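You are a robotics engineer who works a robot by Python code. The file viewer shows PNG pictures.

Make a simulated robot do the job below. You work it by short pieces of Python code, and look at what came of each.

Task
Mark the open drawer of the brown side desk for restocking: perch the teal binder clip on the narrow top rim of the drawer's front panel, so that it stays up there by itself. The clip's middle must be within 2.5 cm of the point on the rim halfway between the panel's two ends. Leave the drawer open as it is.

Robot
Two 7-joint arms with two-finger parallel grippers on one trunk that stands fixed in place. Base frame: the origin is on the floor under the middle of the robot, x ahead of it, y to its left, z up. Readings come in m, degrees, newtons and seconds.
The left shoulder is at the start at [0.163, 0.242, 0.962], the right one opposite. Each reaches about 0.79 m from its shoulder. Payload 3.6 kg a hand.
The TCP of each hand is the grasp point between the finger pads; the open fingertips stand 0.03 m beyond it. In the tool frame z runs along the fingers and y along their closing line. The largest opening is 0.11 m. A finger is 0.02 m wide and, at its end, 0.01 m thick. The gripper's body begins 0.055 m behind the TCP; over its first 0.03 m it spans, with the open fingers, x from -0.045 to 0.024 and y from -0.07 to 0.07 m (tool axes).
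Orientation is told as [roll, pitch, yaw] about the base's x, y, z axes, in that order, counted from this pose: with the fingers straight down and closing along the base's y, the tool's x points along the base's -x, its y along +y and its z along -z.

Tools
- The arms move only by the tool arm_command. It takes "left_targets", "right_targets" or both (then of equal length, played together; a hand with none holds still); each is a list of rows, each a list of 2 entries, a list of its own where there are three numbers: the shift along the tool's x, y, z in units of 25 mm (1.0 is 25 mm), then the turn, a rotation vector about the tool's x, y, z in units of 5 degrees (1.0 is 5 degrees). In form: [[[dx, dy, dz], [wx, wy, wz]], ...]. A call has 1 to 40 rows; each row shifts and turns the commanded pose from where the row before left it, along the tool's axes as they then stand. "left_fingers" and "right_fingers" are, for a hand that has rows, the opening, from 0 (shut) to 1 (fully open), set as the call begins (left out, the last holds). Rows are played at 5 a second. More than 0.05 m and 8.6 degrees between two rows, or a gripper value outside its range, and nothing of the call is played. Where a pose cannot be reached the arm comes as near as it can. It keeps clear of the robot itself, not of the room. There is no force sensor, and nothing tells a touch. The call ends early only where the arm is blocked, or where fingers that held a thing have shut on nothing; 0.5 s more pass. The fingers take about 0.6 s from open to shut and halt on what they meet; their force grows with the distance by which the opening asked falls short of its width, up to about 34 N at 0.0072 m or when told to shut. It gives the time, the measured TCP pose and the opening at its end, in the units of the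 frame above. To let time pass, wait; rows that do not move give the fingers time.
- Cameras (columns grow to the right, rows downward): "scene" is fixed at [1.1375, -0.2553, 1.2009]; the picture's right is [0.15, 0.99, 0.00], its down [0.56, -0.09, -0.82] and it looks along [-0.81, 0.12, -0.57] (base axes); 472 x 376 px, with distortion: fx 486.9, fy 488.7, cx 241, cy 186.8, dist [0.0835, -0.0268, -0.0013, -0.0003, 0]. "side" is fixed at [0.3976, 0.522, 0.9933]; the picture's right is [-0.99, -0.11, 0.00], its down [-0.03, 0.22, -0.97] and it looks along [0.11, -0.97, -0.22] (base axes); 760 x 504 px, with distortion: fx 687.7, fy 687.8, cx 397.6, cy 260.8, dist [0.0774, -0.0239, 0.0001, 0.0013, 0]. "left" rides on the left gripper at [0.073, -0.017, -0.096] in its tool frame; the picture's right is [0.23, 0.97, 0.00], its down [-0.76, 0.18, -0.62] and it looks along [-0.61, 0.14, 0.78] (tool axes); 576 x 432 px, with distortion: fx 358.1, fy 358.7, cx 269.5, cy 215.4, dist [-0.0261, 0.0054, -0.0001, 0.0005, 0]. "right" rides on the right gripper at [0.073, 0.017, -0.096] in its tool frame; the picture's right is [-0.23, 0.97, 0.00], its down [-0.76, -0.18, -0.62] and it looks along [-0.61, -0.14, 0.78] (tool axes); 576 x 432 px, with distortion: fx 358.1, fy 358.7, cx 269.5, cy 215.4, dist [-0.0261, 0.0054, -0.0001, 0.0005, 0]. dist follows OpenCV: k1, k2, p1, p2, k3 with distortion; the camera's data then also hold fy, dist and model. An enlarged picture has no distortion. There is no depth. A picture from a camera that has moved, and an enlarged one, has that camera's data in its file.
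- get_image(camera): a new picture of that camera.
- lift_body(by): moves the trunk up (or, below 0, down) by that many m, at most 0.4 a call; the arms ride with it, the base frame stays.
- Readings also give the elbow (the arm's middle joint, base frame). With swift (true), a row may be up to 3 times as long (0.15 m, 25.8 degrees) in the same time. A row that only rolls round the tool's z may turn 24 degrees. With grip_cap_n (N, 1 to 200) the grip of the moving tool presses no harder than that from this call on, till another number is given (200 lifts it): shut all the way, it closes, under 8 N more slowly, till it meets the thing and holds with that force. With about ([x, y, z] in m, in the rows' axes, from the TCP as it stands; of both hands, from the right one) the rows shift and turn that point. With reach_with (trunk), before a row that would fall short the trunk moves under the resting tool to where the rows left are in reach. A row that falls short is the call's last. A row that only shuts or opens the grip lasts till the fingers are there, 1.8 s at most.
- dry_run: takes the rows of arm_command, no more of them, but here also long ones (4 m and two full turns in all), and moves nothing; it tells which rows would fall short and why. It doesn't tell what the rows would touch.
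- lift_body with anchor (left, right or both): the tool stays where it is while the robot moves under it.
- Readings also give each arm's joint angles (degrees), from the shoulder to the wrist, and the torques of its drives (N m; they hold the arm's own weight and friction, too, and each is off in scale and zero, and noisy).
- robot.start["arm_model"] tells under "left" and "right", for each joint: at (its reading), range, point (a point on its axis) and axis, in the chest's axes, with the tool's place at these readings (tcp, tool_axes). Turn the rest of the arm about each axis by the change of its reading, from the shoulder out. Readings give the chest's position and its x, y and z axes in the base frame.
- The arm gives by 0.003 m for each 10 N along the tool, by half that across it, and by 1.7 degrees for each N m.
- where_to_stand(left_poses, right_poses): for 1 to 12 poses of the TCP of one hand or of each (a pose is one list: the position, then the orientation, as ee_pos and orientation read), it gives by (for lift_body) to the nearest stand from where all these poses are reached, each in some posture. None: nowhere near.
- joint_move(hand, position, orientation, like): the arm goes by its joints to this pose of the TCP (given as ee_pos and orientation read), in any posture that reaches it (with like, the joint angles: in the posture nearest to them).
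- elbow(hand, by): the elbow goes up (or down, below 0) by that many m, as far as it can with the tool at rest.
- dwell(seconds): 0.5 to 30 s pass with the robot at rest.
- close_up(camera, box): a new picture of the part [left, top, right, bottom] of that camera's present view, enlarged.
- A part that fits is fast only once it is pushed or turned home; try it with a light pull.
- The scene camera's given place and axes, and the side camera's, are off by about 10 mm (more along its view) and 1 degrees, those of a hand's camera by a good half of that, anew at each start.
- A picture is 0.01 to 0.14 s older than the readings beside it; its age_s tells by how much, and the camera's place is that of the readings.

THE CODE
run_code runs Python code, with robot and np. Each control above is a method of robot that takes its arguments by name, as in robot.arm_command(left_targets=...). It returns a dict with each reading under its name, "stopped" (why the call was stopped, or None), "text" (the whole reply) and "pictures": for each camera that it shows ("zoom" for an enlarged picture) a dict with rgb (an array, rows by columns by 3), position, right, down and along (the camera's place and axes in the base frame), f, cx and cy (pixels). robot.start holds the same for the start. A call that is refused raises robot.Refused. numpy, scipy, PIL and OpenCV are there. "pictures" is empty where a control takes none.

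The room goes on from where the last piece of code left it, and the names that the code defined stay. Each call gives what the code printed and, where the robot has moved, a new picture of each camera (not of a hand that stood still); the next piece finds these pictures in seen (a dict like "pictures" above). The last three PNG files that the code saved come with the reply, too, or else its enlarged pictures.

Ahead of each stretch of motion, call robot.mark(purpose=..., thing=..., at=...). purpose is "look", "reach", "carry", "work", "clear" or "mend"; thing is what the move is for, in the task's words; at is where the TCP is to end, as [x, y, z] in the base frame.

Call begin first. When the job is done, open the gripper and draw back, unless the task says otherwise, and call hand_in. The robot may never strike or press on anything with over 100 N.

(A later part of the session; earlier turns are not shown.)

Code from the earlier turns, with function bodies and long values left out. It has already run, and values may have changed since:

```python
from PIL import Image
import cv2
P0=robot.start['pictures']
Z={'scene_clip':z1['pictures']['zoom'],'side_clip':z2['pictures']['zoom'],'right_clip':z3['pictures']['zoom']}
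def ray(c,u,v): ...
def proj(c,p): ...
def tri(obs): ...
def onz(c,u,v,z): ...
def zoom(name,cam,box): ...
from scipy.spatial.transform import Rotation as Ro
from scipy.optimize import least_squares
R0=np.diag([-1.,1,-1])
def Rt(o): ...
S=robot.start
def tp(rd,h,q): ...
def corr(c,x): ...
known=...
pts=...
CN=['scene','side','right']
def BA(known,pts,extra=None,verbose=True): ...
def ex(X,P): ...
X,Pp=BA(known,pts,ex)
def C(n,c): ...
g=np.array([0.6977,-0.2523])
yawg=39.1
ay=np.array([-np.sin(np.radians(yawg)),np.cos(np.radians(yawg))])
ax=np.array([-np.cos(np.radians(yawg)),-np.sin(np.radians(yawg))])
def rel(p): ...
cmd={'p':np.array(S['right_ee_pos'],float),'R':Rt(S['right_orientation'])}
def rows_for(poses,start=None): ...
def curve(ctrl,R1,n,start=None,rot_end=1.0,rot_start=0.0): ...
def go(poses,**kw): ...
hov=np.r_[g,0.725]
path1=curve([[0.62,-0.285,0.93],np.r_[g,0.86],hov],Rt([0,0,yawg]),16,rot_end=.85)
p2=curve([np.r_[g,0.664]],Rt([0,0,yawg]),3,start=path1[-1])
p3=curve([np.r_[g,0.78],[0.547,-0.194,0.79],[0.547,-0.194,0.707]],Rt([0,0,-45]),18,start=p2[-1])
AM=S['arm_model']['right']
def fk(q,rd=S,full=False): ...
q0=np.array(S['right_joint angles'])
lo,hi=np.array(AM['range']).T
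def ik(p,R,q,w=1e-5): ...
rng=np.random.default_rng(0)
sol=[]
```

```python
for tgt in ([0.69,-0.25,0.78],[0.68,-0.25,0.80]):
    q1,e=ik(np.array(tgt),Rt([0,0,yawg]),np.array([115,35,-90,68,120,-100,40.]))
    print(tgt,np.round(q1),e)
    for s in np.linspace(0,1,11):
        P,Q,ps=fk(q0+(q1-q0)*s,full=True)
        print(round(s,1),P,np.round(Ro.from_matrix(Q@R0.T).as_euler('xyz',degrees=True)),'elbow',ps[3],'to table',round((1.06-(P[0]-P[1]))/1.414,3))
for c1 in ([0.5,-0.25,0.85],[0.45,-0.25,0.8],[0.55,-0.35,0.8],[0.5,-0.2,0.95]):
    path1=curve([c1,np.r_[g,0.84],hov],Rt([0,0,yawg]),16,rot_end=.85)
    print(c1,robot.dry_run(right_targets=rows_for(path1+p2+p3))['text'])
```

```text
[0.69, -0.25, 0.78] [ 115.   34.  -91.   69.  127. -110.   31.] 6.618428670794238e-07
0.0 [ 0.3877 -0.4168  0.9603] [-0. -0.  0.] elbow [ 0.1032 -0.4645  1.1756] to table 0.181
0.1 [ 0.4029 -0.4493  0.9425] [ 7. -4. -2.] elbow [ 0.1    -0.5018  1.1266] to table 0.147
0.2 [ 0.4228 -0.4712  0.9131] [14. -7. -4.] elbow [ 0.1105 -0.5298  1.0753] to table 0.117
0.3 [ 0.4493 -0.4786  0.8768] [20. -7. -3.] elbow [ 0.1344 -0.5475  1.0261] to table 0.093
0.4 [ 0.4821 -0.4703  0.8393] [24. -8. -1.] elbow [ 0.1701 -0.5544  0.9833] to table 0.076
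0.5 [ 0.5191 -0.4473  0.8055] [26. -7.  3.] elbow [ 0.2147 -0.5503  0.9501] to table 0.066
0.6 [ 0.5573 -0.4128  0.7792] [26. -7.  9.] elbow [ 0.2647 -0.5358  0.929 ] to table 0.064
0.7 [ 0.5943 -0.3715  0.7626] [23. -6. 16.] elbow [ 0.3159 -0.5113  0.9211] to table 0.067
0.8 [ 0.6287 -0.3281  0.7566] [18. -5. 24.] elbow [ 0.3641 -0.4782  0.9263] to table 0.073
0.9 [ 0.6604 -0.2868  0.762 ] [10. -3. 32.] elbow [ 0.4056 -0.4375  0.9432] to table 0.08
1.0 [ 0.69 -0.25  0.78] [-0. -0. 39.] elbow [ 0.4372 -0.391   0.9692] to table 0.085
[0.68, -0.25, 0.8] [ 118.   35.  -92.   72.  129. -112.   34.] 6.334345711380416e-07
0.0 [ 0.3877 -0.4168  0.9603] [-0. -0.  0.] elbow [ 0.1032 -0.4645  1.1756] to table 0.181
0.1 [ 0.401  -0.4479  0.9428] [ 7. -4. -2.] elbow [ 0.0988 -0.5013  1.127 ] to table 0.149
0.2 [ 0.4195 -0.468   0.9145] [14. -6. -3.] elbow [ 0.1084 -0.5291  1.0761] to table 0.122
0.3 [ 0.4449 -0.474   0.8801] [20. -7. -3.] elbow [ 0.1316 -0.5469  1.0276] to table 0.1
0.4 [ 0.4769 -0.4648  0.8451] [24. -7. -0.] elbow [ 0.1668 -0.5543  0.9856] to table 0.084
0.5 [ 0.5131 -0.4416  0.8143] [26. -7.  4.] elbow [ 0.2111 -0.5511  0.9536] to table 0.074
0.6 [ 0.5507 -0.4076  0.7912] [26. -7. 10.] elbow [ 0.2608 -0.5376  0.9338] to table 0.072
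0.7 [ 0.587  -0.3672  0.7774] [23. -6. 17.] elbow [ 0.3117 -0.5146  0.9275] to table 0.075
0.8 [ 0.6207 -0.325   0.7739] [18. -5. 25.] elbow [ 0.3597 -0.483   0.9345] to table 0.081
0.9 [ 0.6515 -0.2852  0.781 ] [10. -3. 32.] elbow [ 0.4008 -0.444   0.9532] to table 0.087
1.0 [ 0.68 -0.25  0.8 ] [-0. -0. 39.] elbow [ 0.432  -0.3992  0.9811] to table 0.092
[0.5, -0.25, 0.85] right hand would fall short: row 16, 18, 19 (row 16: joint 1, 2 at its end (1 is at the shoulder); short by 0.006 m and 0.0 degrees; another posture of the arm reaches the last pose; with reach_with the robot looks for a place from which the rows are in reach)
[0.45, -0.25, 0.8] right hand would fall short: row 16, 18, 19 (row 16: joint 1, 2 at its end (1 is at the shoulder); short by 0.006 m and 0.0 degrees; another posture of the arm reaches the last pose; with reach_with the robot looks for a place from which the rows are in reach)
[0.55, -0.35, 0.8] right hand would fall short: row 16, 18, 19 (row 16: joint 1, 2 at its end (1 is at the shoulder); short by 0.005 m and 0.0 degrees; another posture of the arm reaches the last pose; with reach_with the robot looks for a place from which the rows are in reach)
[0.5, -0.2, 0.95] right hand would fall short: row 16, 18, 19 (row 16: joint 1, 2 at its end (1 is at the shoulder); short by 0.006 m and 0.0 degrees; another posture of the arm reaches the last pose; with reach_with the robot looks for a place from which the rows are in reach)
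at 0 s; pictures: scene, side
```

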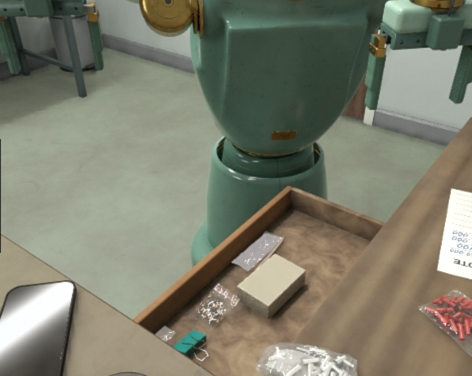

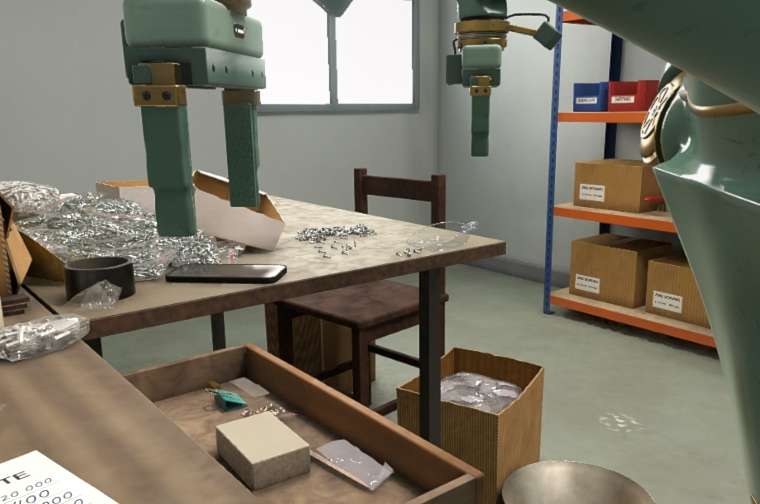

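```python
tgt=np.array([0.675,-0.25,0.845])
q1,e=ik(tgt,Rt([0,0,yawg]),np.array([112,35,-80,72,120,-120,40.]))
mn=9
for s in np.linspace(0,1,41):
    P,Q=fk(q0+(q1-q0)*s)
    for loc in ([0,-.065,.03],[0,-.07,-.055],[-.045,-.06,-.055]):
        f_=P+Q@np.array(loc);dl=max((1.06-(f_[0]-f_[1]))/1.414,0);dz=max(f_[2]-0.755,0)
        mn=min(mn,np.hypot(dl,dz))
print(np.round(q1),'clearance',mn)
if mn>0.02:
    robot.mark(purpose='reach',thing='teal binder clip',at=[float(g[0]),float(g[1]),0.664])
    r1=robot.joint_move(hand='right',position=list(map(float,tgt)),orientation=[0,0,yawg],like=list(map(float,q1)))
    print(r1['text'])
    cmd['p'],cmd['R']=tgt,Rt([0,0,yawg])
```

```text
[ 117.   35.  -81.   73.  133. -126.   43.] clearance 0.022812795332763407
clock: 3.4
left_ee_pos: [0.5671, 0.0775, 0.9486]
left_orientation: [0.1, 0.0, 0.1]
left_finger_gap: 0.1098
left_joint angles: [139.1, 21.7, -92.7, 88.5, 154.7, -120.2, 108.9]
left_joint torques: [13.01, 1.33, 4.7, -1.71, -0.03, 0.04, -0.01]
left_elbow: [0.4366, 0.3303, 1.0941]
right_ee_pos: [0.6759, -0.25, 0.8449]
right_orientation: [0.0, -0.2, 39.0]
right_finger_gap: 0.11
right_joint angles: [116.5, 35.5, -81.2, 73.0, 133.2, -125.3, 42.5]
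right_joint torques: [17.47, 0.19, 6.79, 0.09, 0.0, -0.04, 0.0]
right_elbow: [0.4315, -0.3987, 0.98]
trunk travel left (down, up): [-0.084, 0.679]
chest position: [0.1442, 0.0008, 0.9697]
chest axes: [[0.9164, 0.0, -0.4002], [0.0, 1.0, 0.0001], [0.4002, -0.0001, 0.9164]]
at 3 s; pictures: scene, right, side
```

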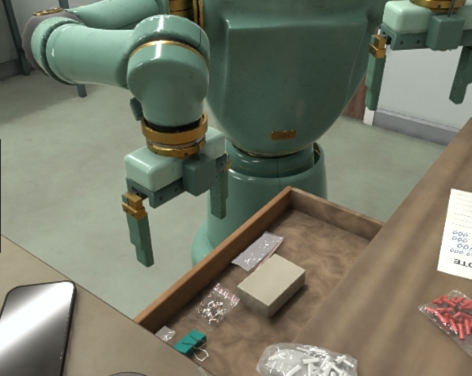

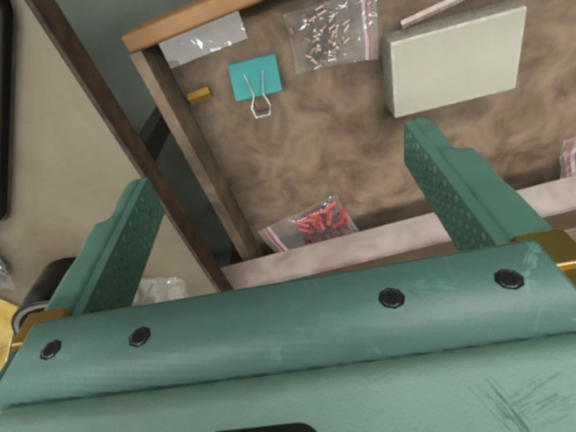

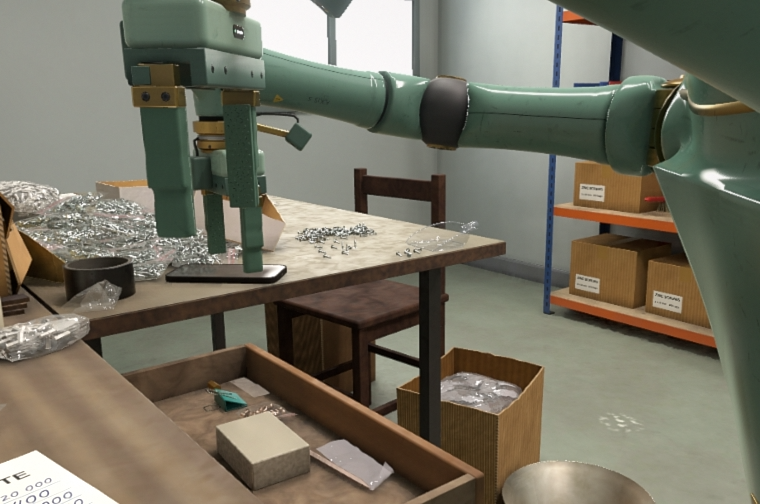

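```python
P1=dict(seen)
zoom('r1_clip','right',[205,45,305,120]);zoom('r1_R','right',[110,10,206,82]);zoom('sc1_f','scene',[120,180,240,276])
for k in ('cA','cB','cC','cD','w1','w2','w3','w4'): print(k,proj(C('right',Z['r1_clip']),Pp[k]))
for k in ('Ro','Ri'): print(k,proj(C('right',Z['r1_R']),Pp[k]))
for q in ([.01,.055,.03],[-.01,.055,.03],[-.01,-.055,.03],[0,-.064,.03]): print(q,proj(C('scene',Z['sc1_f']),tp(r1,'right',q)))
```

```text
cA [445.3578 266.1232]
cB [174.2173 329.3007]
cC [398.5327  54.4348]
cD [128.1887 122.3732]
w1 [330.84   152.9491]
w2 [224.341  178.1093]
w3 [371.8999 409.2383]
w4 [291.298  425.4481]
Ro [111.4347 272.4469]
Ri [175.1006 246.5114]
[0.01, 0.055, 0.03] [354.4189 128.9329]
[-0.01, 0.055, 0.03] [397.0882 153.4318]
[-0.01, -0.055, 0.03] [137.2401 322.9948]
[0, -0.064, 0.03] [ 91.7225 322.8987]
at 3 s; pictures: 031_zoom.png, 032_zoom.png, 033_zoom.png
```

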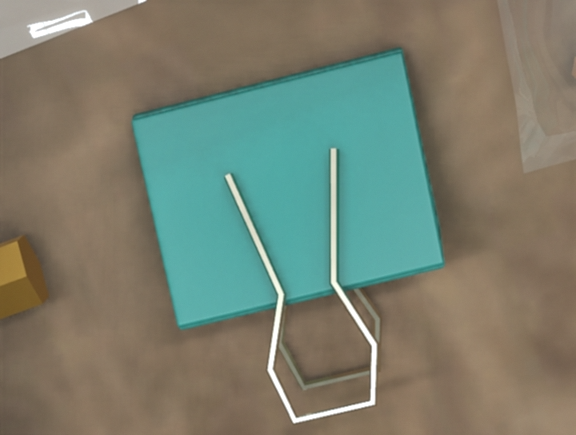

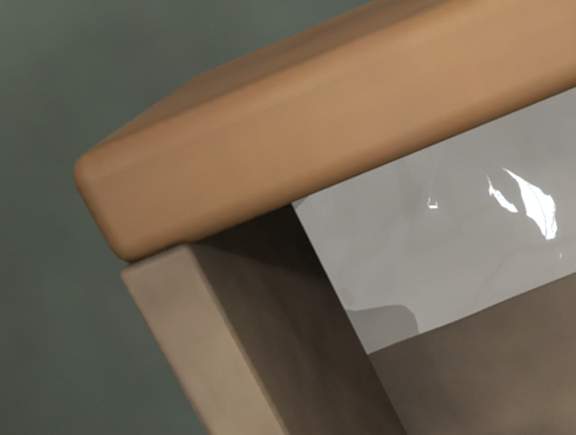

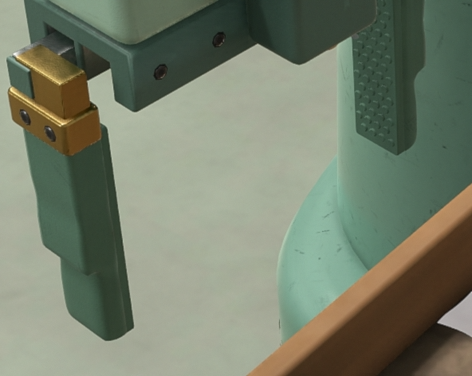

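```python
zoom('si1_f','side',[180,210,300,290])
for q in ([.01,-.055,.03],[-.01,-.055,.03],[-.01,.055,.03],[0,.064,.03]): print(q,proj(C('side',Z['si1_f']),tp(r1,'right',q)))
```

```text
[0.01, -0.055, 0.03] [296.1709 264.2024]
[-0.01, -0.055, 0.03] [197.2244 276.1961]
[-0.01, 0.055, 0.03] [396.765  383.9317]
[0, 0.064, 0.03] [469.8794 386.2642]
at 3 s; pictures: 034_zoom.png
```

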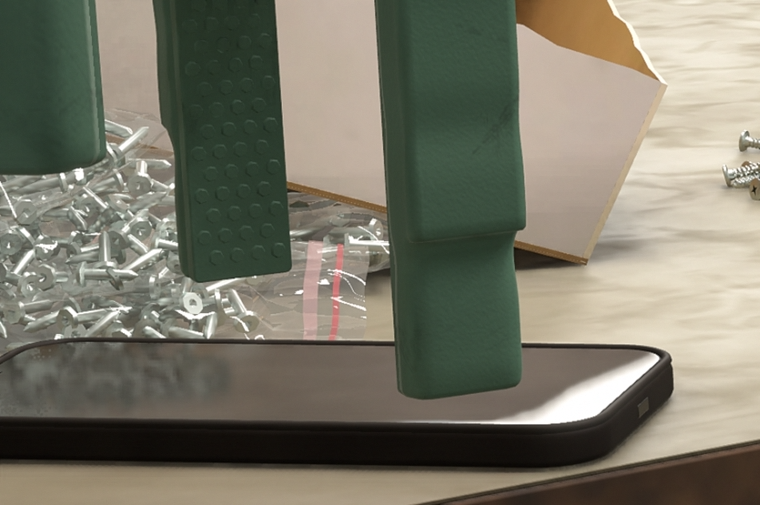

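```python
known+=[('side',Z['si1_f'],(292,272),tp(r1,'right',[.01,-.055,.03])),('side',Z['si1_f'],(195,283),tp(r1,'right',[-.01,-.055,.03])),('side',Z['si1_f'],(398,391),tp(r1,'right',[-.01,.055,.03])),
('scene',Z['sc1_f'],(355,132),tp(r1,'right',[.01,.055,.03])),('scene',Z['sc1_f'],(397,156),tp(r1,'right',[-.01,.055,.03])),('scene',Z['sc1_f'],(134,328),tp(r1,'right',[-.01,-.055,.03]))]
for k,uv in dict(cA=(443,263),cB=(178,326),cC=(402,51),cD=(133,119),w1=(334,150),w2=(229,175),w3=(373,403),w4=(296,420)).items(): pts[k].append(('right',Z['r1_clip'],uv))
pts['Ro'].append(('right',Z['r1_R'],(120,270)));pts['Ri'].append(('right',Z['r1_R'],(187,243)))
pts['fl']=[('right',Z['r1_R'],(368,354)),('side',Z['side_R'],(196,443))]
pts['lw']=[('right',Z['r1_clip'],(305,387)),('side',Z['side_clip'],(213,297)),('scene',Z['scene_clip'],(272,292))]
pts['cE']=[('side',Z['side_clip'],(350,326)),('scene',Z['scene_clip'],(296,195))]
X,Pp=BA(known,pts,ex)
d=(Pp['cA']-Pp['cB'])+(Pp['cC']-Pp['cD']);yawg=np.degrees(np.arctan2(-d[0],d[1]));print('yaw',yawg,np.linalg.norm(d)/2)
ay=np.array([-np.sin(np.radians(yawg)),np.cos(np.radians(yawg))]);ax=np.array([-np.cos(np.radians(yawg)),-np.sin(np.radians(yawg))])
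g=(Pp['cA']+Pp['cB'])[:2]/2+0.007*ax;print('g',g)
for k in Pp: print(k,rel(Pp[k]))
for z in (0.745,0.75,0.755): print(z,[rel(onz(C(n,c),*uv,z)) for n,c,uv in (('scene',Z['scene_clip'],(0,143)),('right',P1['right'],(28,0)),('right',P1['right'],(140,178)))])
print('bag',rel(onz(C('right',Z['r1_clip']),525,171,0.633)),'brass',rel(onz(C('right',Z['r1_clip']),47,300,0.637)))
Rg=Rt([0,0,yawg])
path1=curve([np.r_[g,0.78],np.r_[g,0.72],np.r_[g,0.664]],Rg,10)
p3=curve([np.r_[g,0.78],[0.547,-0.194,0.79],[0.547,-0.194,0.707]],Rt([0,0,-45]),18,start=path1[-1])
print(robot.dry_run(right_targets=rows_for(path1+p3))['text'])
```

```text
rms 0.5321636267492278 max 2.3379291825304804
scene [  5.4511   1.1578 -10.1714] [ 0.6791  0.0117 -0.0079]
side [ 1.375  -0.1572  6.2347] [0.1208 0.119  0.6675]
right [ -4.1573   1.0493 -10.0068] [0.3032 0.5582 0.106 ]
cA [ 0.6908 -0.2314  0.6476] [0.4793 0.4498 0.5291]
cB [ 0.7166 -0.2632  0.6477] [0.4885 0.4638 0.532 ]
cC [ 0.6703 -0.2488  0.6352] [0.4909 0.4534 0.601 ]
cD [ 0.6956 -0.2799  0.6357] [0.5966 0.6693 0.7217]
w1 [ 0.6853 -0.2524  0.641 ] [0.488  0.4552 0.5947]
w2 [ 0.6952 -0.2647  0.6411] [0.492  0.461  0.5994]
w3 [ 0.7117 -0.2331  0.6562] [0.476  0.4545 0.5733]
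w4 [ 0.7192 -0.2426  0.6561] [0.4794 0.4585 0.5774]
Li [ 0.3993 -0.039   0.6757] [0.747  0.649  0.6264]
Lo [ 0.3928 -0.0324  0.676 ] [0.7564 0.6565 0.6322]
Ro [ 0.7074 -0.3475  0.6762] [0.6078 0.7012 0.623 ]
Ri [ 0.7011 -0.3412  0.676 ] [0.597  0.6849 0.6184]
fl [ 0.7194 -0.3223  0.633 ] [0.661  0.8519 0.8141]
lw [ 0.7221 -0.24    0.6338] [0.5069 0.4782 0.6188]
cE [ 0.6916 -0.231   0.633 ] [0.5508 0.529  0.6342]
yaw 39.099313453330836 0.0405351226888151
g [ 0.6982 -0.2517]
cA [-0.007   0.0205  0.6476]
cB [-0.007  -0.0205  0.6477]
cC [0.0198 0.0199 0.6352]
cD [ 0.0198 -0.0202  0.6357]
w1 [0.0104 0.0077 0.641 ]
w2 [ 0.0105 -0.0082  0.6411]
w3 [-0.0222  0.006   0.6562]
w4 [-0.022  -0.0061  0.6561]
Li [0.0978 0.3536 0.6757]
Lo [0.0986 0.3628 0.676 ]
Ro [ 0.0533 -0.0801  0.6762]
Ri [ 0.0542 -0.0712  0.676 ]
fl [ 0.0281 -0.0681  0.633 ]
lw [-0.026  -0.0059  0.6338]
cE [-0.008   0.0203  0.633 ]
0.745 [array([-0.0158, -0.0733,  0.745 ]), array([ 0.0996, -0.0892,  0.745 ]), array([-0.0085, -0.0804,  0.745 ])]
0.75 [array([-0.0194, -0.0756,  0.75  ]), array([ 0.0995, -0.0862,  0.75  ]), array([-0.0059, -0.0777,  0.75  ])]
0.755 [array([-0.023 , -0.0779,  0.755 ]), array([ 0.0994, -0.0833,  0.755 ]), array([-0.0033, -0.075 ,  0.755 ])]
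bag [-0.0012  0.0341  0.633 ] brass [-0.0022 -0.0404  0.637 ]
every row is in reach
at 3 s; pictures: scene, side
```

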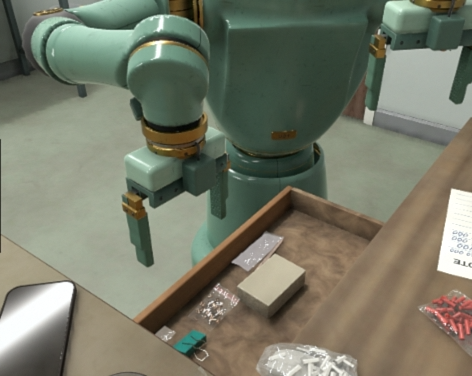

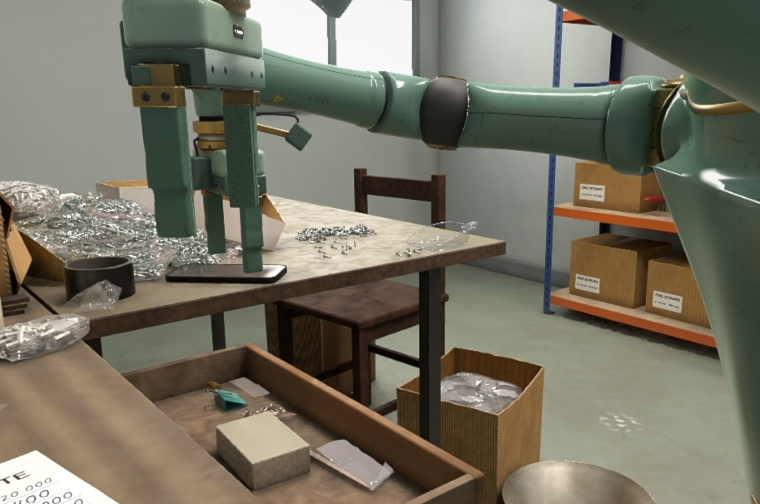

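```python
robot.mark(purpose='reach',thing='teal binder clip',at=[float(g[0]),float(g[1]),0.665])
r2=go(curve([np.r_[g,0.80],np.r_[g,0.76],np.r_[g,0.70]],Rg,8),right_fingers=0.46)
zoom('si2_f','side',[180,335,300,415]);zoom('r2_clip','right',[170,90,370,240])
for q in ([.01,-.0253,.03],[-.01,-.0253,.03],[-.01,.0253,.03]): print(q,proj(C('side',Z['si2_f']),tp(r2,'right',q)))
for k in ('cA','cB','cC','cD','w1','w2','w3','w4'): print(k,proj(C('right',Z['r2_clip']),Pp[k]))
```

```text
None 6.1 cmd [ 0.6982 -0.2517  0.7   ] meas [0.6973, -0.2502, 0.7008] [0.0, -0.2, 39.0] 0.0509 [99.8, 31.1, -77.9, 63.9, 111.9, -108.2, 27.1] [0.4388, -0.3771, 0.9022] [18.77, 1.01, 6.02, 0.87, 0.09, -0.16, -0.01]
[0.01, -0.0253, 0.03] [287.4638 207.7882]
[-0.01, -0.0253, 0.03] [189.2492 228.6219]
[-0.01, 0.0253, 0.03] [274.6177 312.0469]
cA [430.7877 179.1039]
cB [198.8102 226.5383]
cC [395.7868   0.8593]
cD [160.941   55.5683]
w1 [335.3316  84.4423]
w2 [242.9907 104.2045]
w3 [366.1827 295.5848]
w4 [297.8954 307.2488]
at 6 s; pictures: scene, right, side, 038_zoom.png, 039_zoom.png
```

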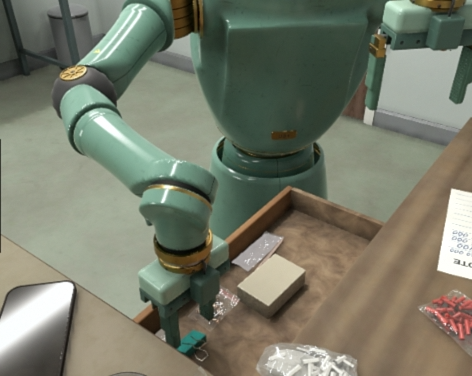

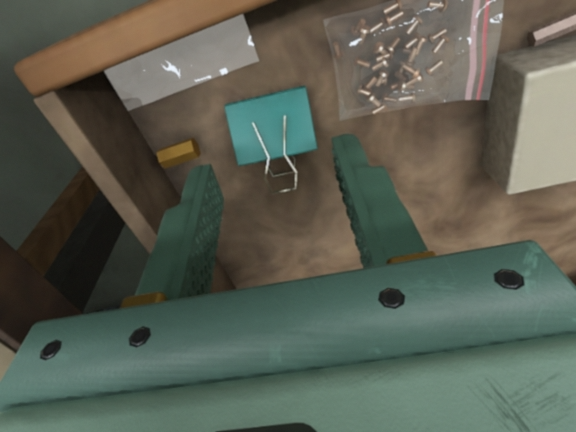

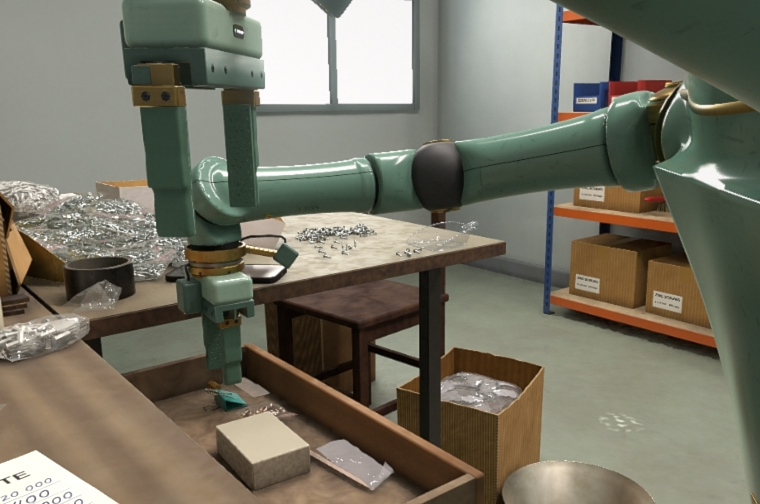

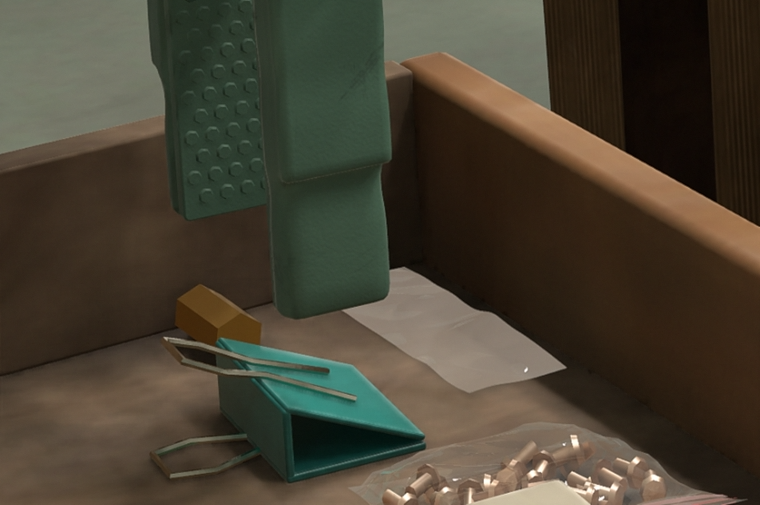

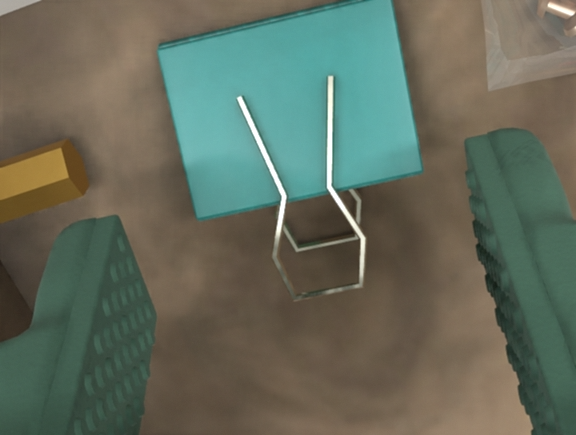

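```python
P2=dict(seen)
for k,uv in dict(cA=(422,170),cB=(197,217),cD=(159,48),w1=(331,77),w2=(239,98),w3=(361,286),w4=(296,299),lw=(299,248)).items(): pts[k].append(('right',Z['r2_clip'],uv))
known+=[('side',Z['si2_f'],(188,221),tp(r2,'right',[-.01,-.0253,.03])),('side',Z['si2_f'],(274,306),tp(r2,'right',[-.01,.0253,.03])),
('right',Z['r2_clip'],(118,214),tp(r2,'right',[.01,-.0254,.03])),('right',Z['r2_clip'],(157,318),tp(r2,'right',[-.01,-.0254,.03])),('right',Z['r2_clip'],(465,139),tp(r2,'right',[.01,.0254,.03]))]
for n,c,uv,p in known[-5:]: print(uv,proj(C(n,c),p))
X,Pp=BA(known,pts,ex)
R2=Rt(r2['right_orientation'])
for k in ('cA','cB','cC','cD','cE','fl','lw'): print(k,R2.T@(Pp[k]-r2['right_ee_pos'])*1000)
# body corner in the scene view at pose 1
print('body corner',Rt(r1['right_orientation']).T@(onz(C('scene',Z['sc1_f']),135,111,0.8449+0.058)-r1['right_ee_pos']))
zoom('sc2','scene',[110,240,250,376]);
```

```text
(188, 221) [189.2492 228.6219]
(274, 306) [274.6177 312.0469]
(118, 214) [138.5168 216.0553]
(157, 318) [176.9681 322.6322]
(465, 139) [481.1647 145.5725]
rms 0.7162833673428101 max 3.0892240818847965
scene [  6.1483   1.3125 -10.2138] [ 0.6875 -0.036  -0.0282]
side [ 1.7089 -0.4108  4.1279] [0.0919 0.1417 0.5459]
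right [ -2.5664   2.2923 -10.3531] [0.5764 0.3853 0.1299]
cA [ 0.6902 -0.2314  0.6465] [0.3582 0.3616 0.4146]
cB [ 0.7159 -0.263   0.6466] [0.375  0.3699 0.4153]
cC [ 0.6697 -0.2485  0.6343] [0.4106 0.4174 0.52  ]
cD [ 0.6949 -0.2796  0.6346] [0.4407 0.4562 0.6078]
w1 [ 0.6847 -0.2521  0.64  ] [0.3595 0.361  0.4889]
w2 [ 0.6946 -0.2645  0.6401] [0.3659 0.3653 0.4897]
w3 [ 0.7111 -0.2329  0.6552] [0.3662 0.3662 0.4604]
w4 [ 0.7186 -0.2423  0.6551] [0.3713 0.3681 0.4614]
Li [ 0.3982 -0.0389  0.675 ] [0.6551 0.6451 0.5616]
Lo [ 0.3917 -0.0322  0.6753] [0.6629 0.6529 0.5669]
Ro [ 0.7069 -0.3474  0.6754] [0.532  0.6507 0.5511]
Ri [ 0.7006 -0.341   0.6752] [0.5224 0.6382 0.5479]
fl [ 0.7189 -0.3222  0.632 ] [0.5906 0.8158 0.7306]
lw [ 0.7214 -0.2397  0.6326] [0.3852 0.3834 0.4927]
cE [ 0.691  -0.2307  0.632 ] [0.4757 0.4975 0.5504]
cA [-6.1528 19.0987 54.2799]
cB [ -6.2103 -21.6355  54.2162]
cC [20.6644 18.6867 66.4148]
cD [ 20.6016 -21.38    66.0856]
cE [-7.1015 19.0973 68.7835]
fl [ 28.8047 -69.5498  68.7406]
lw [-25.1096  -7.0473  68.2576]
body corner [-0.0263 -0.0572 -0.0579]
at 6 s; pictures: 041_zoom.png
```

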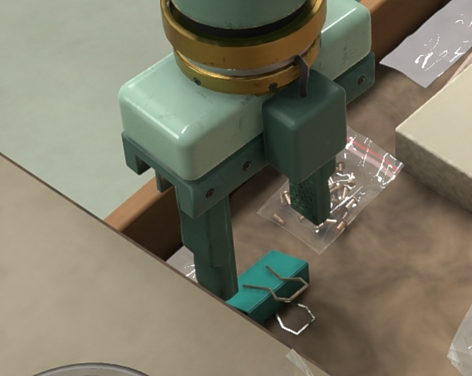

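```python
def Bm(c):
    B=np.array([c['right'],c['down'],c['along']]).T;U,_,V=np.linalg.svd(B);return U@V
Rs=Rt(S['right_orientation']);Bt=Rs.T@Bm(P0['right']);ct=Rs.T@(P0['right']['position']-np.array(S['right_ee_pos']))
def tool_of(c):
    R=Bm(c)@Bt.T;return np.array(c['position'])-R@ct,R
def eul(R): return Ro.from_matrix(R@R0.T).as_euler('xyz',degrees=True)
for c in (Z['right_f1'],P1['right'],Z['r1_clip'],Z['r2_clip'],P2['right']):
    p,R=tool_of(c);print(p,eul(R))
print(r2['pictures'].keys(),ct)
```

```text
[ 0.39   -0.4169  0.9586] [ 0.1  0.  -0.1]
[ 0.675  -0.2506  0.8428] [ 0.0708 -0.0977 38.9902]
[ 0.675  -0.2506  0.8428] [ 0.0708 -0.0977 38.9902]
[ 0.6982 -0.2528  0.6993] [ 0.041  -0.0075 39.0608]
[ 0.6982 -0.2528  0.6993] [ 0.041  -0.0075 39.0608]
dict_keys([]) [ 0.0734  0.0175 -0.096 ]
at 6 s; pictures: none, as the robot has not moved
```

```python
def retarget(idx,rd,c):
    p,R=tool_of(c)
    for i in idx:
        n,cc,uv,w=known[i];loc=Rt(rd['right_orientation']).T@(w-rd['right_ee_pos']);known[i]=(n,cc,uv,p+R@loc)
retarget(range(14,20),r1,P1['right']);retarget(range(20,25),r2,P2['right'])
X,Pp=BA(known,pts,ex)
for n,c,uv,p in known: print(n,uv,np.round(proj(C(n,c),p)-uv,1))
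pT,RT=tool_of(P2['right'])
for k in ('cA','cB','cC','cD','cE','fl','lw'): print(k,RT.T@(Pp[k]-pT)*1000)
```

```text
rms 0.5262958864020002 max 2.372435635340714
scene [  4.3901   1.5404 -11.0855] [0.667  0.0714 0.0171]
side [ 0.6254 -0.9144  5.0184] [-0.0055  0.2364  0.5977]
right [ -3.4726   1.7787 -10.2944] [0.6135 0.3756 0.2428]
cA [ 0.6902 -0.2321  0.6456] [0.3581 0.3618 0.415 ]
cB [ 0.7159 -0.2639  0.6457] [0.3749 0.3701 0.4156]
cC [ 0.6696 -0.2493  0.6334] [0.4106 0.4176 0.5206]
cD [ 0.6949 -0.2805  0.6336] [0.4405 0.4568 0.6084]
w1 [ 0.6847 -0.2529  0.6391] [0.3595 0.3612 0.4894]
w2 [ 0.6946 -0.2653  0.6391] [0.3658 0.3655 0.4902]
w3 [ 0.7111 -0.2337  0.6543] [0.3661 0.3663 0.4608]
w4 [ 0.7186 -0.2431  0.6542] [0.3711 0.3683 0.4618]
Li [ 0.3985 -0.0389  0.6744] [0.6553 0.6458 0.5626]
Lo [ 0.392  -0.0322  0.6746] [0.6631 0.6536 0.5679]
Ro [ 0.7067 -0.3483  0.6745] [0.5314 0.6513 0.552 ]
Ri [ 0.7003 -0.3419  0.6744] [0.5219 0.6388 0.5487]
fl [ 0.7188 -0.3232  0.6308] [0.5901 0.8172 0.732 ]
lw [ 0.7215 -0.2406  0.6317] [0.3851 0.3836 0.4932]
cE [ 0.691  -0.2315  0.6311] [0.4755 0.4975 0.5509]
side (466, 377) [ 1.  -1.1]
side (546, 377) [-1.3 -0.5]
side (307, 465) [1.1 0.1]
side (354.5, 435) [-3.5 -2.8]
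scene (364, 301) [-0.8 -0.8]
scene (388, 321) [ 0.  -0.4]
scene (122, 339) [4.  0.3]
scene (371, 273) [-1.8  0.5]
scene (83, 270) [1.6 0.9]
scene (73, 290) [ 0.5 -0.1]
right (305, 92) [-2.3 -6.5]
right (395, 268) [ 1.9 -0.3]
right (98, 90) [-5.1  2.9]
right (99, 305) [-5.9  7.6]
side (292, 272) [ 5.4 -1.9]
side (195, 283) [ 3.6 -0.7]
side (398, 391) [ 1.5 -0. ]
scene (355, 132) [-1.4  0.3]
scene (397, 156) [-0.9  0.8]
scene (134, 328) [ 3.4 -1.1]
side (188, 221) [-2.1  1.8]
side (274, 306) [-2.5 -0.2]
right (118, 214) [ 1.8 -3.5]
right (157, 318) [ 2.8 -1.3]
right (465, 139) [-6.9 -0. ]
cA [-6.7983 21.0373 53.7004]
cB [ -6.7191 -19.7594  53.6161]
cC [20.032  20.7443 65.9805]
cD [ 20.0717 -19.5     65.6995]
cE [-7.7732 21.0888 68.2392]
fl [ 28.4744 -67.689   68.4848]
lw [-25.7311  -5.2077  67.6165]
at 6 s; pictures: none, as the robot has not moved
```

```python
pg=cmd['p']+RT@np.array([0,0.0005,0.0365])
robot.mark(purpose='reach',thing='teal binder clip',at=list(map(float,pg)))
r3=go(curve([pg],Rg,4))
Z['si3']=robot.close_up(camera='side',box=[180,350,300,430])['pictures']['zoom']
if r3['stopped'] is None and abs(r3['right_ee_pos'][2]-pg[2])<0.003:
    r4=go([(cmd['p'],cmd['R'])],right_fingers=0,grip_cap_n=12)
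    zoom('si4','side',[180,350,300,430]);zoom('r4','right',[170,90,370,240]);print(tool_of(Z['r4'])[0],eul(tool_of(Z['r4'])[1]))
```

```text
None 7.3 cmd [ 0.6979 -0.2513  0.6635] meas [0.6972, -0.2512, 0.6642] [0.1, -0.2, 39.0] 0.0509 [96.0, 29.8, -77.6, 61.4, 107.5, -103.5, 23.9] [0.4359, -0.3716, 0.8843] [18.0, 1.39, 5.57, 1.46, -0.03, -0.08, 0.03]
None 8.7 cmd [ 0.6979 -0.2513  0.6635] meas [0.6975, -0.2514, 0.6646] [0.2, 0.2, 39.1] 0.0407 [96.1, 29.5, -77.6, 60.8, 107.8, -103.8, 23.7] [0.4381, -0.3709, 0.8828] [19.13, 0.65, 5.75, 0.99, 0.1, -0.2, -0.04]
[ 0.6988 -0.2494  0.6631] [ 0.3679  0.2156 39.0907]
at 9 s; pictures: scene, right, side, 043_zoom.png, 045_zoom.png, 046_zoom.png
```

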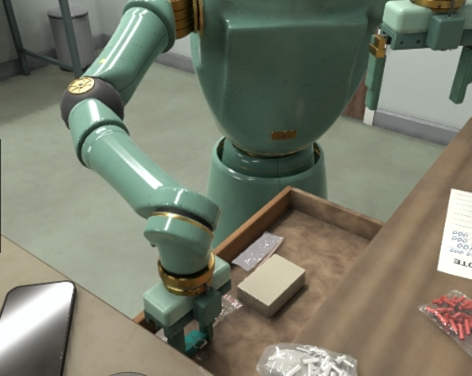

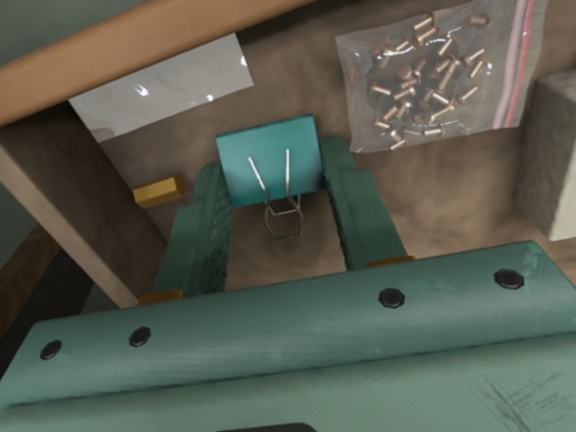

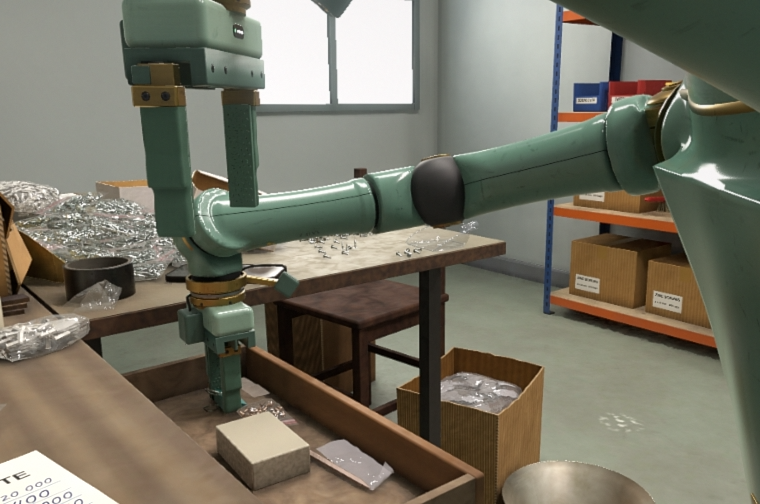

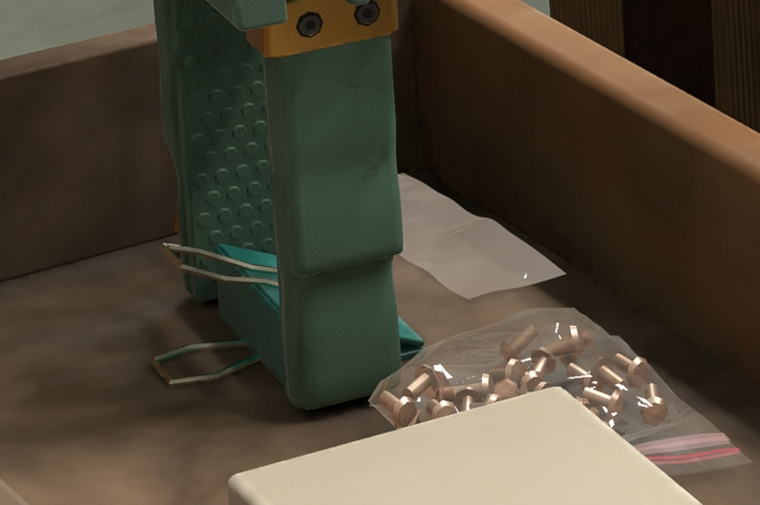

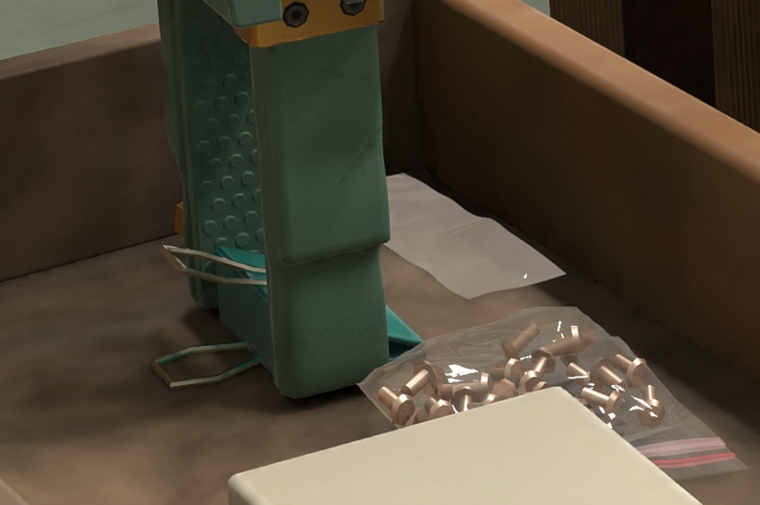

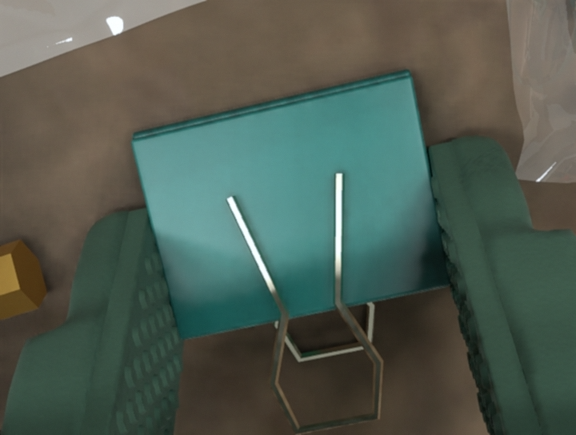

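```python
P4=dict(seen)
zr=0.6745
u=(Pp['Ro']+Pp['Ri']-Pp['Lo']-Pp['Li'])[:2];u/=np.linalg.norm(u);nn=np.array([u[1],-u[0]])  # nn outward
m_in=(Pp['Ro']+Pp['Ri']+Pp['Lo']+Pp['Li'])[:2]/4
def rr(p): return np.array([(p[:2]-m_in)@u,(p[:2]-m_in)@nn,p[2]])*1000
print(u,nn,m_in,np.degrees(np.arctan2(u[1],u[0])))
for n,c,uv in (('right',Z['r1_R'],(575,87)),('right',Z['r1_R'],(290,204)),('side',Z['side_L'],(35,0)),('side',Z['side_L'],(470,243)),('side',Z['side_R'],(495,218)),('side',Z['side_R'],(759,363)),('scene',Z['scene_R'],(104,231)),('scene',Z['scene_R'],(368,0)),('scene',Z['scene_L'],(0,286)),('scene',Z['scene_L'],(150,159))):
    print(n,uv,rr(onz(C(n,c),*uv,zr)))
yawp=np.degrees(np.arctan2(u[1],u[0]));Rp=Rt([0,0,yawp])
mid=m_in+0.006*nn
pl=np.r_[mid,0.6745+0.032];print('place',pl)
p5=curve([cmd['p']+[0,0,0.10],[0.62,-0.215,0.775],pl+[0,0,0.06],pl+[0,0,0.012]],Rp,22,rot_start=0.25,rot_end=0.95)
print(max(np.linalg.norm(r[1])*5 for r in rows_for(p5)))
for p,R in p5:
    pts_=[p+R@np.array(l) for l in ([-.045,-.02,-.055],[-.026,-.058,-.055],[.024,-.058,-.055],[-.026,.058,-.055])]
    print(p,round(eul(R)[2]),rr(p-[0,0,0.032+zr]).round(),'table',round(min((1.06-(f_[0]-f_[1]))/1.414 for f_ in pts_),3))
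```

```text
[ 0.7056 -0.7086] [-0.7086 -0.7056] [ 0.5494 -0.1903] -45.12002359261739
right (575, 87) [162.4191  -0.0681 674.5   ]
right (290, 204) [199.8588  -0.3636 674.5   ]
side (35, 0) [-142.1388   11.755   674.5   ]
side (470, 243) [-216.691    11.6271  674.5   ]
side (495, 218) [171.5281  10.8616 674.5   ]
side (759, 363) [ 87.2603  11.3482 674.5   ]
scene (104, 231) [186.0783  11.3145 674.5   ]
scene (368, 0) [ 93.633   12.6635 674.5   ]
scene (0, 286) [-109.8722   12.3667  674.5   ]
scene (150, 159) [-194.1895   12.1077  674.5   ]
place [ 0.5451 -0.1946  0.7065]
8.179200312517878
[ 0.6979 -0.2513  0.665 ] 39 [148. -62. -42.] table 0.018
[ 0.6978 -0.2513  0.6691] 39 [148. -62. -37.] table 0.018
[ 0.6974 -0.2511  0.6758] 39 [148. -62. -31.] table 0.018
[ 0.6965 -0.2507  0.6845] 39 [147. -62. -22.] table 0.019
[ 0.6944 -0.2498  0.695 ] 39 [144. -61. -12.] table 0.022
[ 0.6909 -0.2482  0.7067] 39 [141. -59.   0.] table 0.025
[ 0.6851 -0.2457  0.7189] 37 [135. -57.  12.] table 0.03
[ 0.6769 -0.2421  0.7307] 33 [127. -54.  24.] table 0.038
[ 0.6662 -0.2377  0.7411] 28 [116. -49.  35.] table 0.047
[ 0.6533 -0.2325  0.7494] 22 [103. -44.  43.] table 0.06
[ 0.6391 -0.2269  0.7554] 15 [ 89. -38.  49.] table 0.074
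[ 0.6241 -0.2212  0.759 ] 7 [ 75. -31.  53.] table 0.09
[ 0.609  -0.2156  0.7604] -1 [ 60. -24.  54.] table 0.108
[ 0.5943 -0.2104  0.7597] -10 [ 46. -18.  53.] table 0.126
[ 0.5805 -0.2057  0.757 ] -18 [ 33. -11.  51.] table 0.144
[ 0.5683 -0.2016  0.7524] -25 [21. -5. 46.] table 0.156
[ 0.5582 -0.1985  0.7459] -32 [12. -1. 39.] table 0.166
[ 0.5511 -0.1963  0.7383] -37 [ 5.  3. 32.] table 0.174
[ 0.5471 -0.1951  0.7305] -42 [ 2.  5. 24.] table 0.179
[ 0.5455 -0.1947  0.7241] -44 [ 0.  6. 18.] table 0.181
[ 0.5451 -0.1946  0.72  ] -45 [ 0.  6. 13.] table 0.182
[ 0.5451 -0.1946  0.7185] -45 [-0.  6. 12.] table 0.182
at 9 s; pictures: none, as the robot has not moved
```

```python
robot.mark(purpose='carry',thing='teal binder clip',at=list(map(float,pl)))
r5=go(p5)
import time;time.sleep(1.0)
zoom('si5','side',[285,345,405,425]);zoom('sc5','scene',[175,205,275,285]);zoom('r5','right',[140,60,400,300])
print(tool_of(Z['r5'])[0],eul(tool_of(Z['r5'])[1]))
```

```text
None 13.3 cmd [ 0.5451 -0.1946  0.7185] meas [0.5451, -0.1933, 0.7188] [-0.3, 0.2, -45.0] 0.0407 [111.9, 45.0, -97.9, 110.8, 116.0, -98.7, 141.4] [0.4008, -0.4435, 0.9513] [14.25, 0.54, 7.15, -0.14, 0.0, -0.07, -0.03]
[ 0.5443 -0.194   0.7176] [ -0.2932   0.0576 -45.1104]
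at 13 s; pictures: scene, right, side, 049_zoom.png, 050_zoom.png, 051_zoom.png
```

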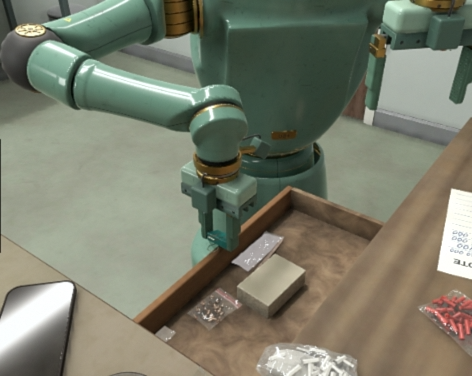

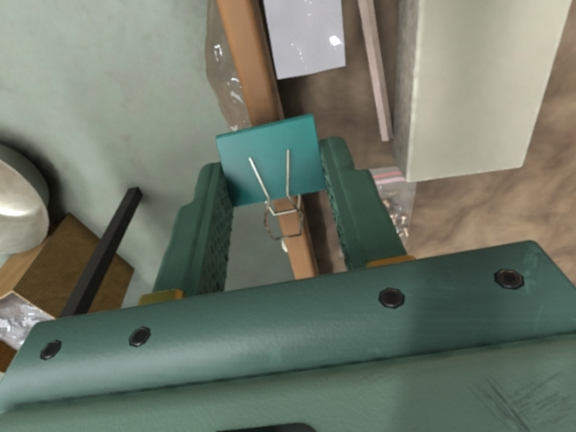

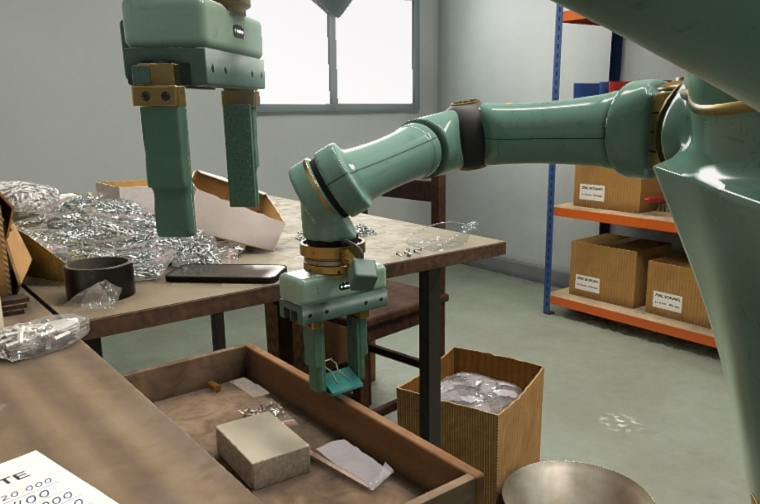

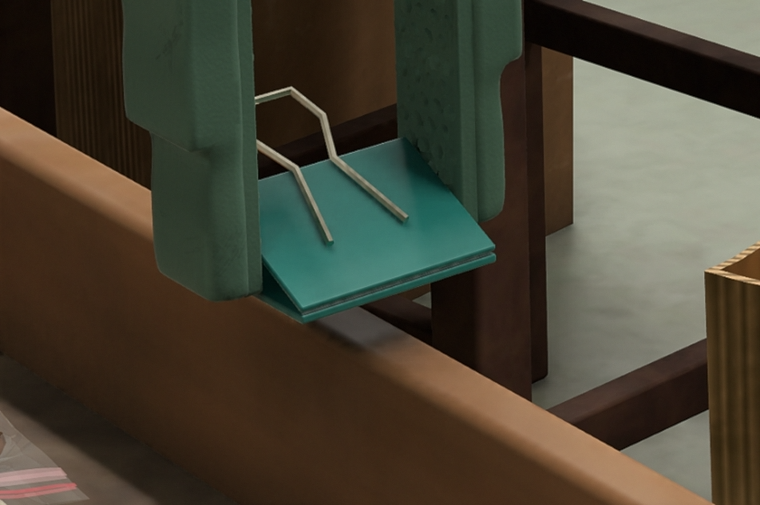

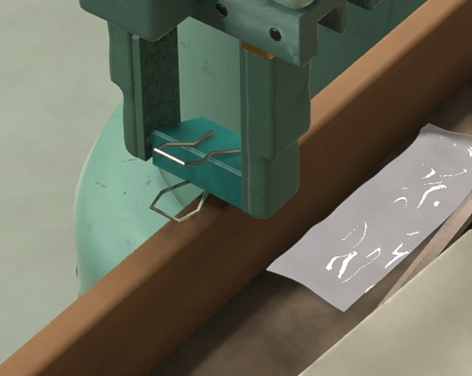

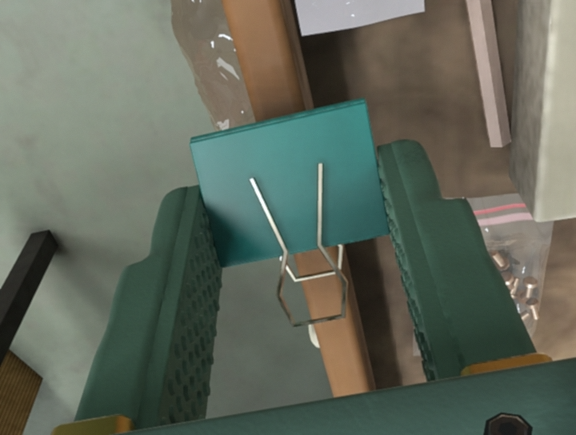

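```python
P5=dict(seen)
pT,RT=tool_of(Z['r5'])
hp={'hC':[('side',Z['si5'],(302,309)),('right',Z['r5'],(366,102))],
'hD':[('side',Z['si5'],(494,246)),('right',Z['r5'],(190,142))],
'h1':[('side',Z['si5'],(332,240)),('right',Z['r5'],(320,165))],
'h2':[('side',Z['si5'],(407,217)),('right',Z['r5'],(252,180)),('scene',Z['sc5'],(213,133))],
'h4':[('side',Z['si5'],(291,90)),('right',Z['r5'],(293,324)),('scene',Z['sc5'],(155,149))],
'hB':[('side',Z['si5'],(403,138)),('right',Z['r5'],(221,265)),('scene',Z['sc5'],(155,131))],
'hl':[('right',Z['r5'],(296,281)),('scene',Z['sc5'],(151,207))]}
for k,o in hp.items():
    p,e=tri([(C(n,c),*uv) for n,c,uv in o]);print(k,rr(p),e,RT.T@(p-pT)*1000)
def edge(c,p0,p1,n=200):
    from scipy.ndimage import map_coordinates
    t=np.linspace(0,1,n);xy=np.array(p0)[None]*(1-t[:,None])+np.array(p1)[None]*t[:,None]
    v=np.array([map_coordinates(cv2.GaussianBlur(c['rgb'][...,i].astype(float),(0,0),1),[xy[:,1],xy[:,0]],order=3) for i in range(3)])
    return xy[np.argmax(np.linalg.norm(np.gradient(v,axis=1),axis=0))]
E=[('right',Z['r5'],edge(Z['r5'],(x-9,y),(x+9,y))) for x,y in ((222,10),(236,60),(249,110),(323,360),(331,390))]
E+=[('side',Z['si5'],edge(Z['si5'],(x,y-9),(x,y+9))) for x,y in ((20,118),(120,173),(450,355),(600,440),(690,492))]
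E+=[('scene',Z['sc5'],edge(Z['sc5'],(x,y-9),(x,y+9))) for x,y in ((20,346),(120,258),(320,108),(400,38))]
for n,c,uv in E: print(n,uv,rr(onz(C(n,c),*uv,zr)))
im=cv2.resize(Z['r5']['rgb'],None,fx=2,fy=2,interpolation=cv2.INTER_CUBIC).copy()
for off,col in ((0,(255,0,0)),(0.012,(255,0,0))):
    for s in np.arange(-0.06,0.12,0.004):
        q=proj(C('right',Z['r5']),np.r_[m_in+u*s+nn*off,zr])*2+.5;cv2.circle(im,(int(q[0]),int(q[1])),1,col,-1)
for s in np.arange(-0.12,0.06,0.004):
    q=proj(C('right',Z['r5']),pT+RT@[s,0,pT[2]-zr])*2+.5;cv2.circle(im,(int(q[0]),int(q[1])),1,(255,255,0),-1)
Image.fromarray(im).save('ov.png')
```

```text
hC [-21.9034 -14.2375 688.3417] [np.float64(0.3), np.float64(0.3)] [20.8672 20.5548 29.2222]
hD [-21.9856  25.8872 689.003 ] [np.float64(0.1), np.float64(0.1)] [ 20.9568 -19.5727  28.7663]
h1 [-12.6345  -1.8306 694.5942] [np.float64(0.1), np.float64(0.1)] [11.6067  8.1145 23.024 ]
h2 [-12.0694  13.9851 694.0659] [np.float64(0.4), np.float64(0.1), np.float64(0.4)] [11.0438 -7.6984 23.6326]
h4 [ 20.1252  12.02   708.8704] [np.float64(0.5), np.float64(0.7), np.float64(0.5)] [-21.1362  -5.8146   8.786 ]
hB [  5.0113  25.5807 700.5994] [np.float64(0.5), np.float64(0.4), np.float64(0.3)] [ -6.0284 -19.3302  17.1414]
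hl [ 24.1907  11.9352 686.2828] [np.float64(0.2), np.float64(0.2)] [-25.2245  -5.615   31.3687]
right [223.7638  10.    ] [-44.0189  12.7056 674.5   ]
right [237.4925  60.    ] [-32.7745  12.7481 674.5   ]
right [240.5427 110.    ] [-20.9852  15.3038 674.5   ]
right [322.9548 360.    ] [ 66.4735  12.1543 674.5   ]
right [331.4975 390.    ] [ 80.9579  12.0688 674.5   ]
side [ 20.    117.593] [119.2844  11.1989 674.5   ]
side [120.    173.407] [ 81.0664  11.1797 674.5   ]
side [450.     356.8543] [-28.4549  11.3014 674.5   ]
side [600.    440.407] [-71.4191  11.3106 674.5   ]
side [690.     490.7789] [-95.5285  11.2622 674.5   ]
scene [ 20.     347.2211] [ 91.3908  11.7478 674.5   ]
scene [120.     261.7538] [ 41.6482  11.7952 674.5   ]
scene [320. 117.] [-60.2108   2.9079 674.5   ]
scene [400.  47.] [-111.955     3.1671  674.5   ]
at 13 s; pictures: ov.png
```

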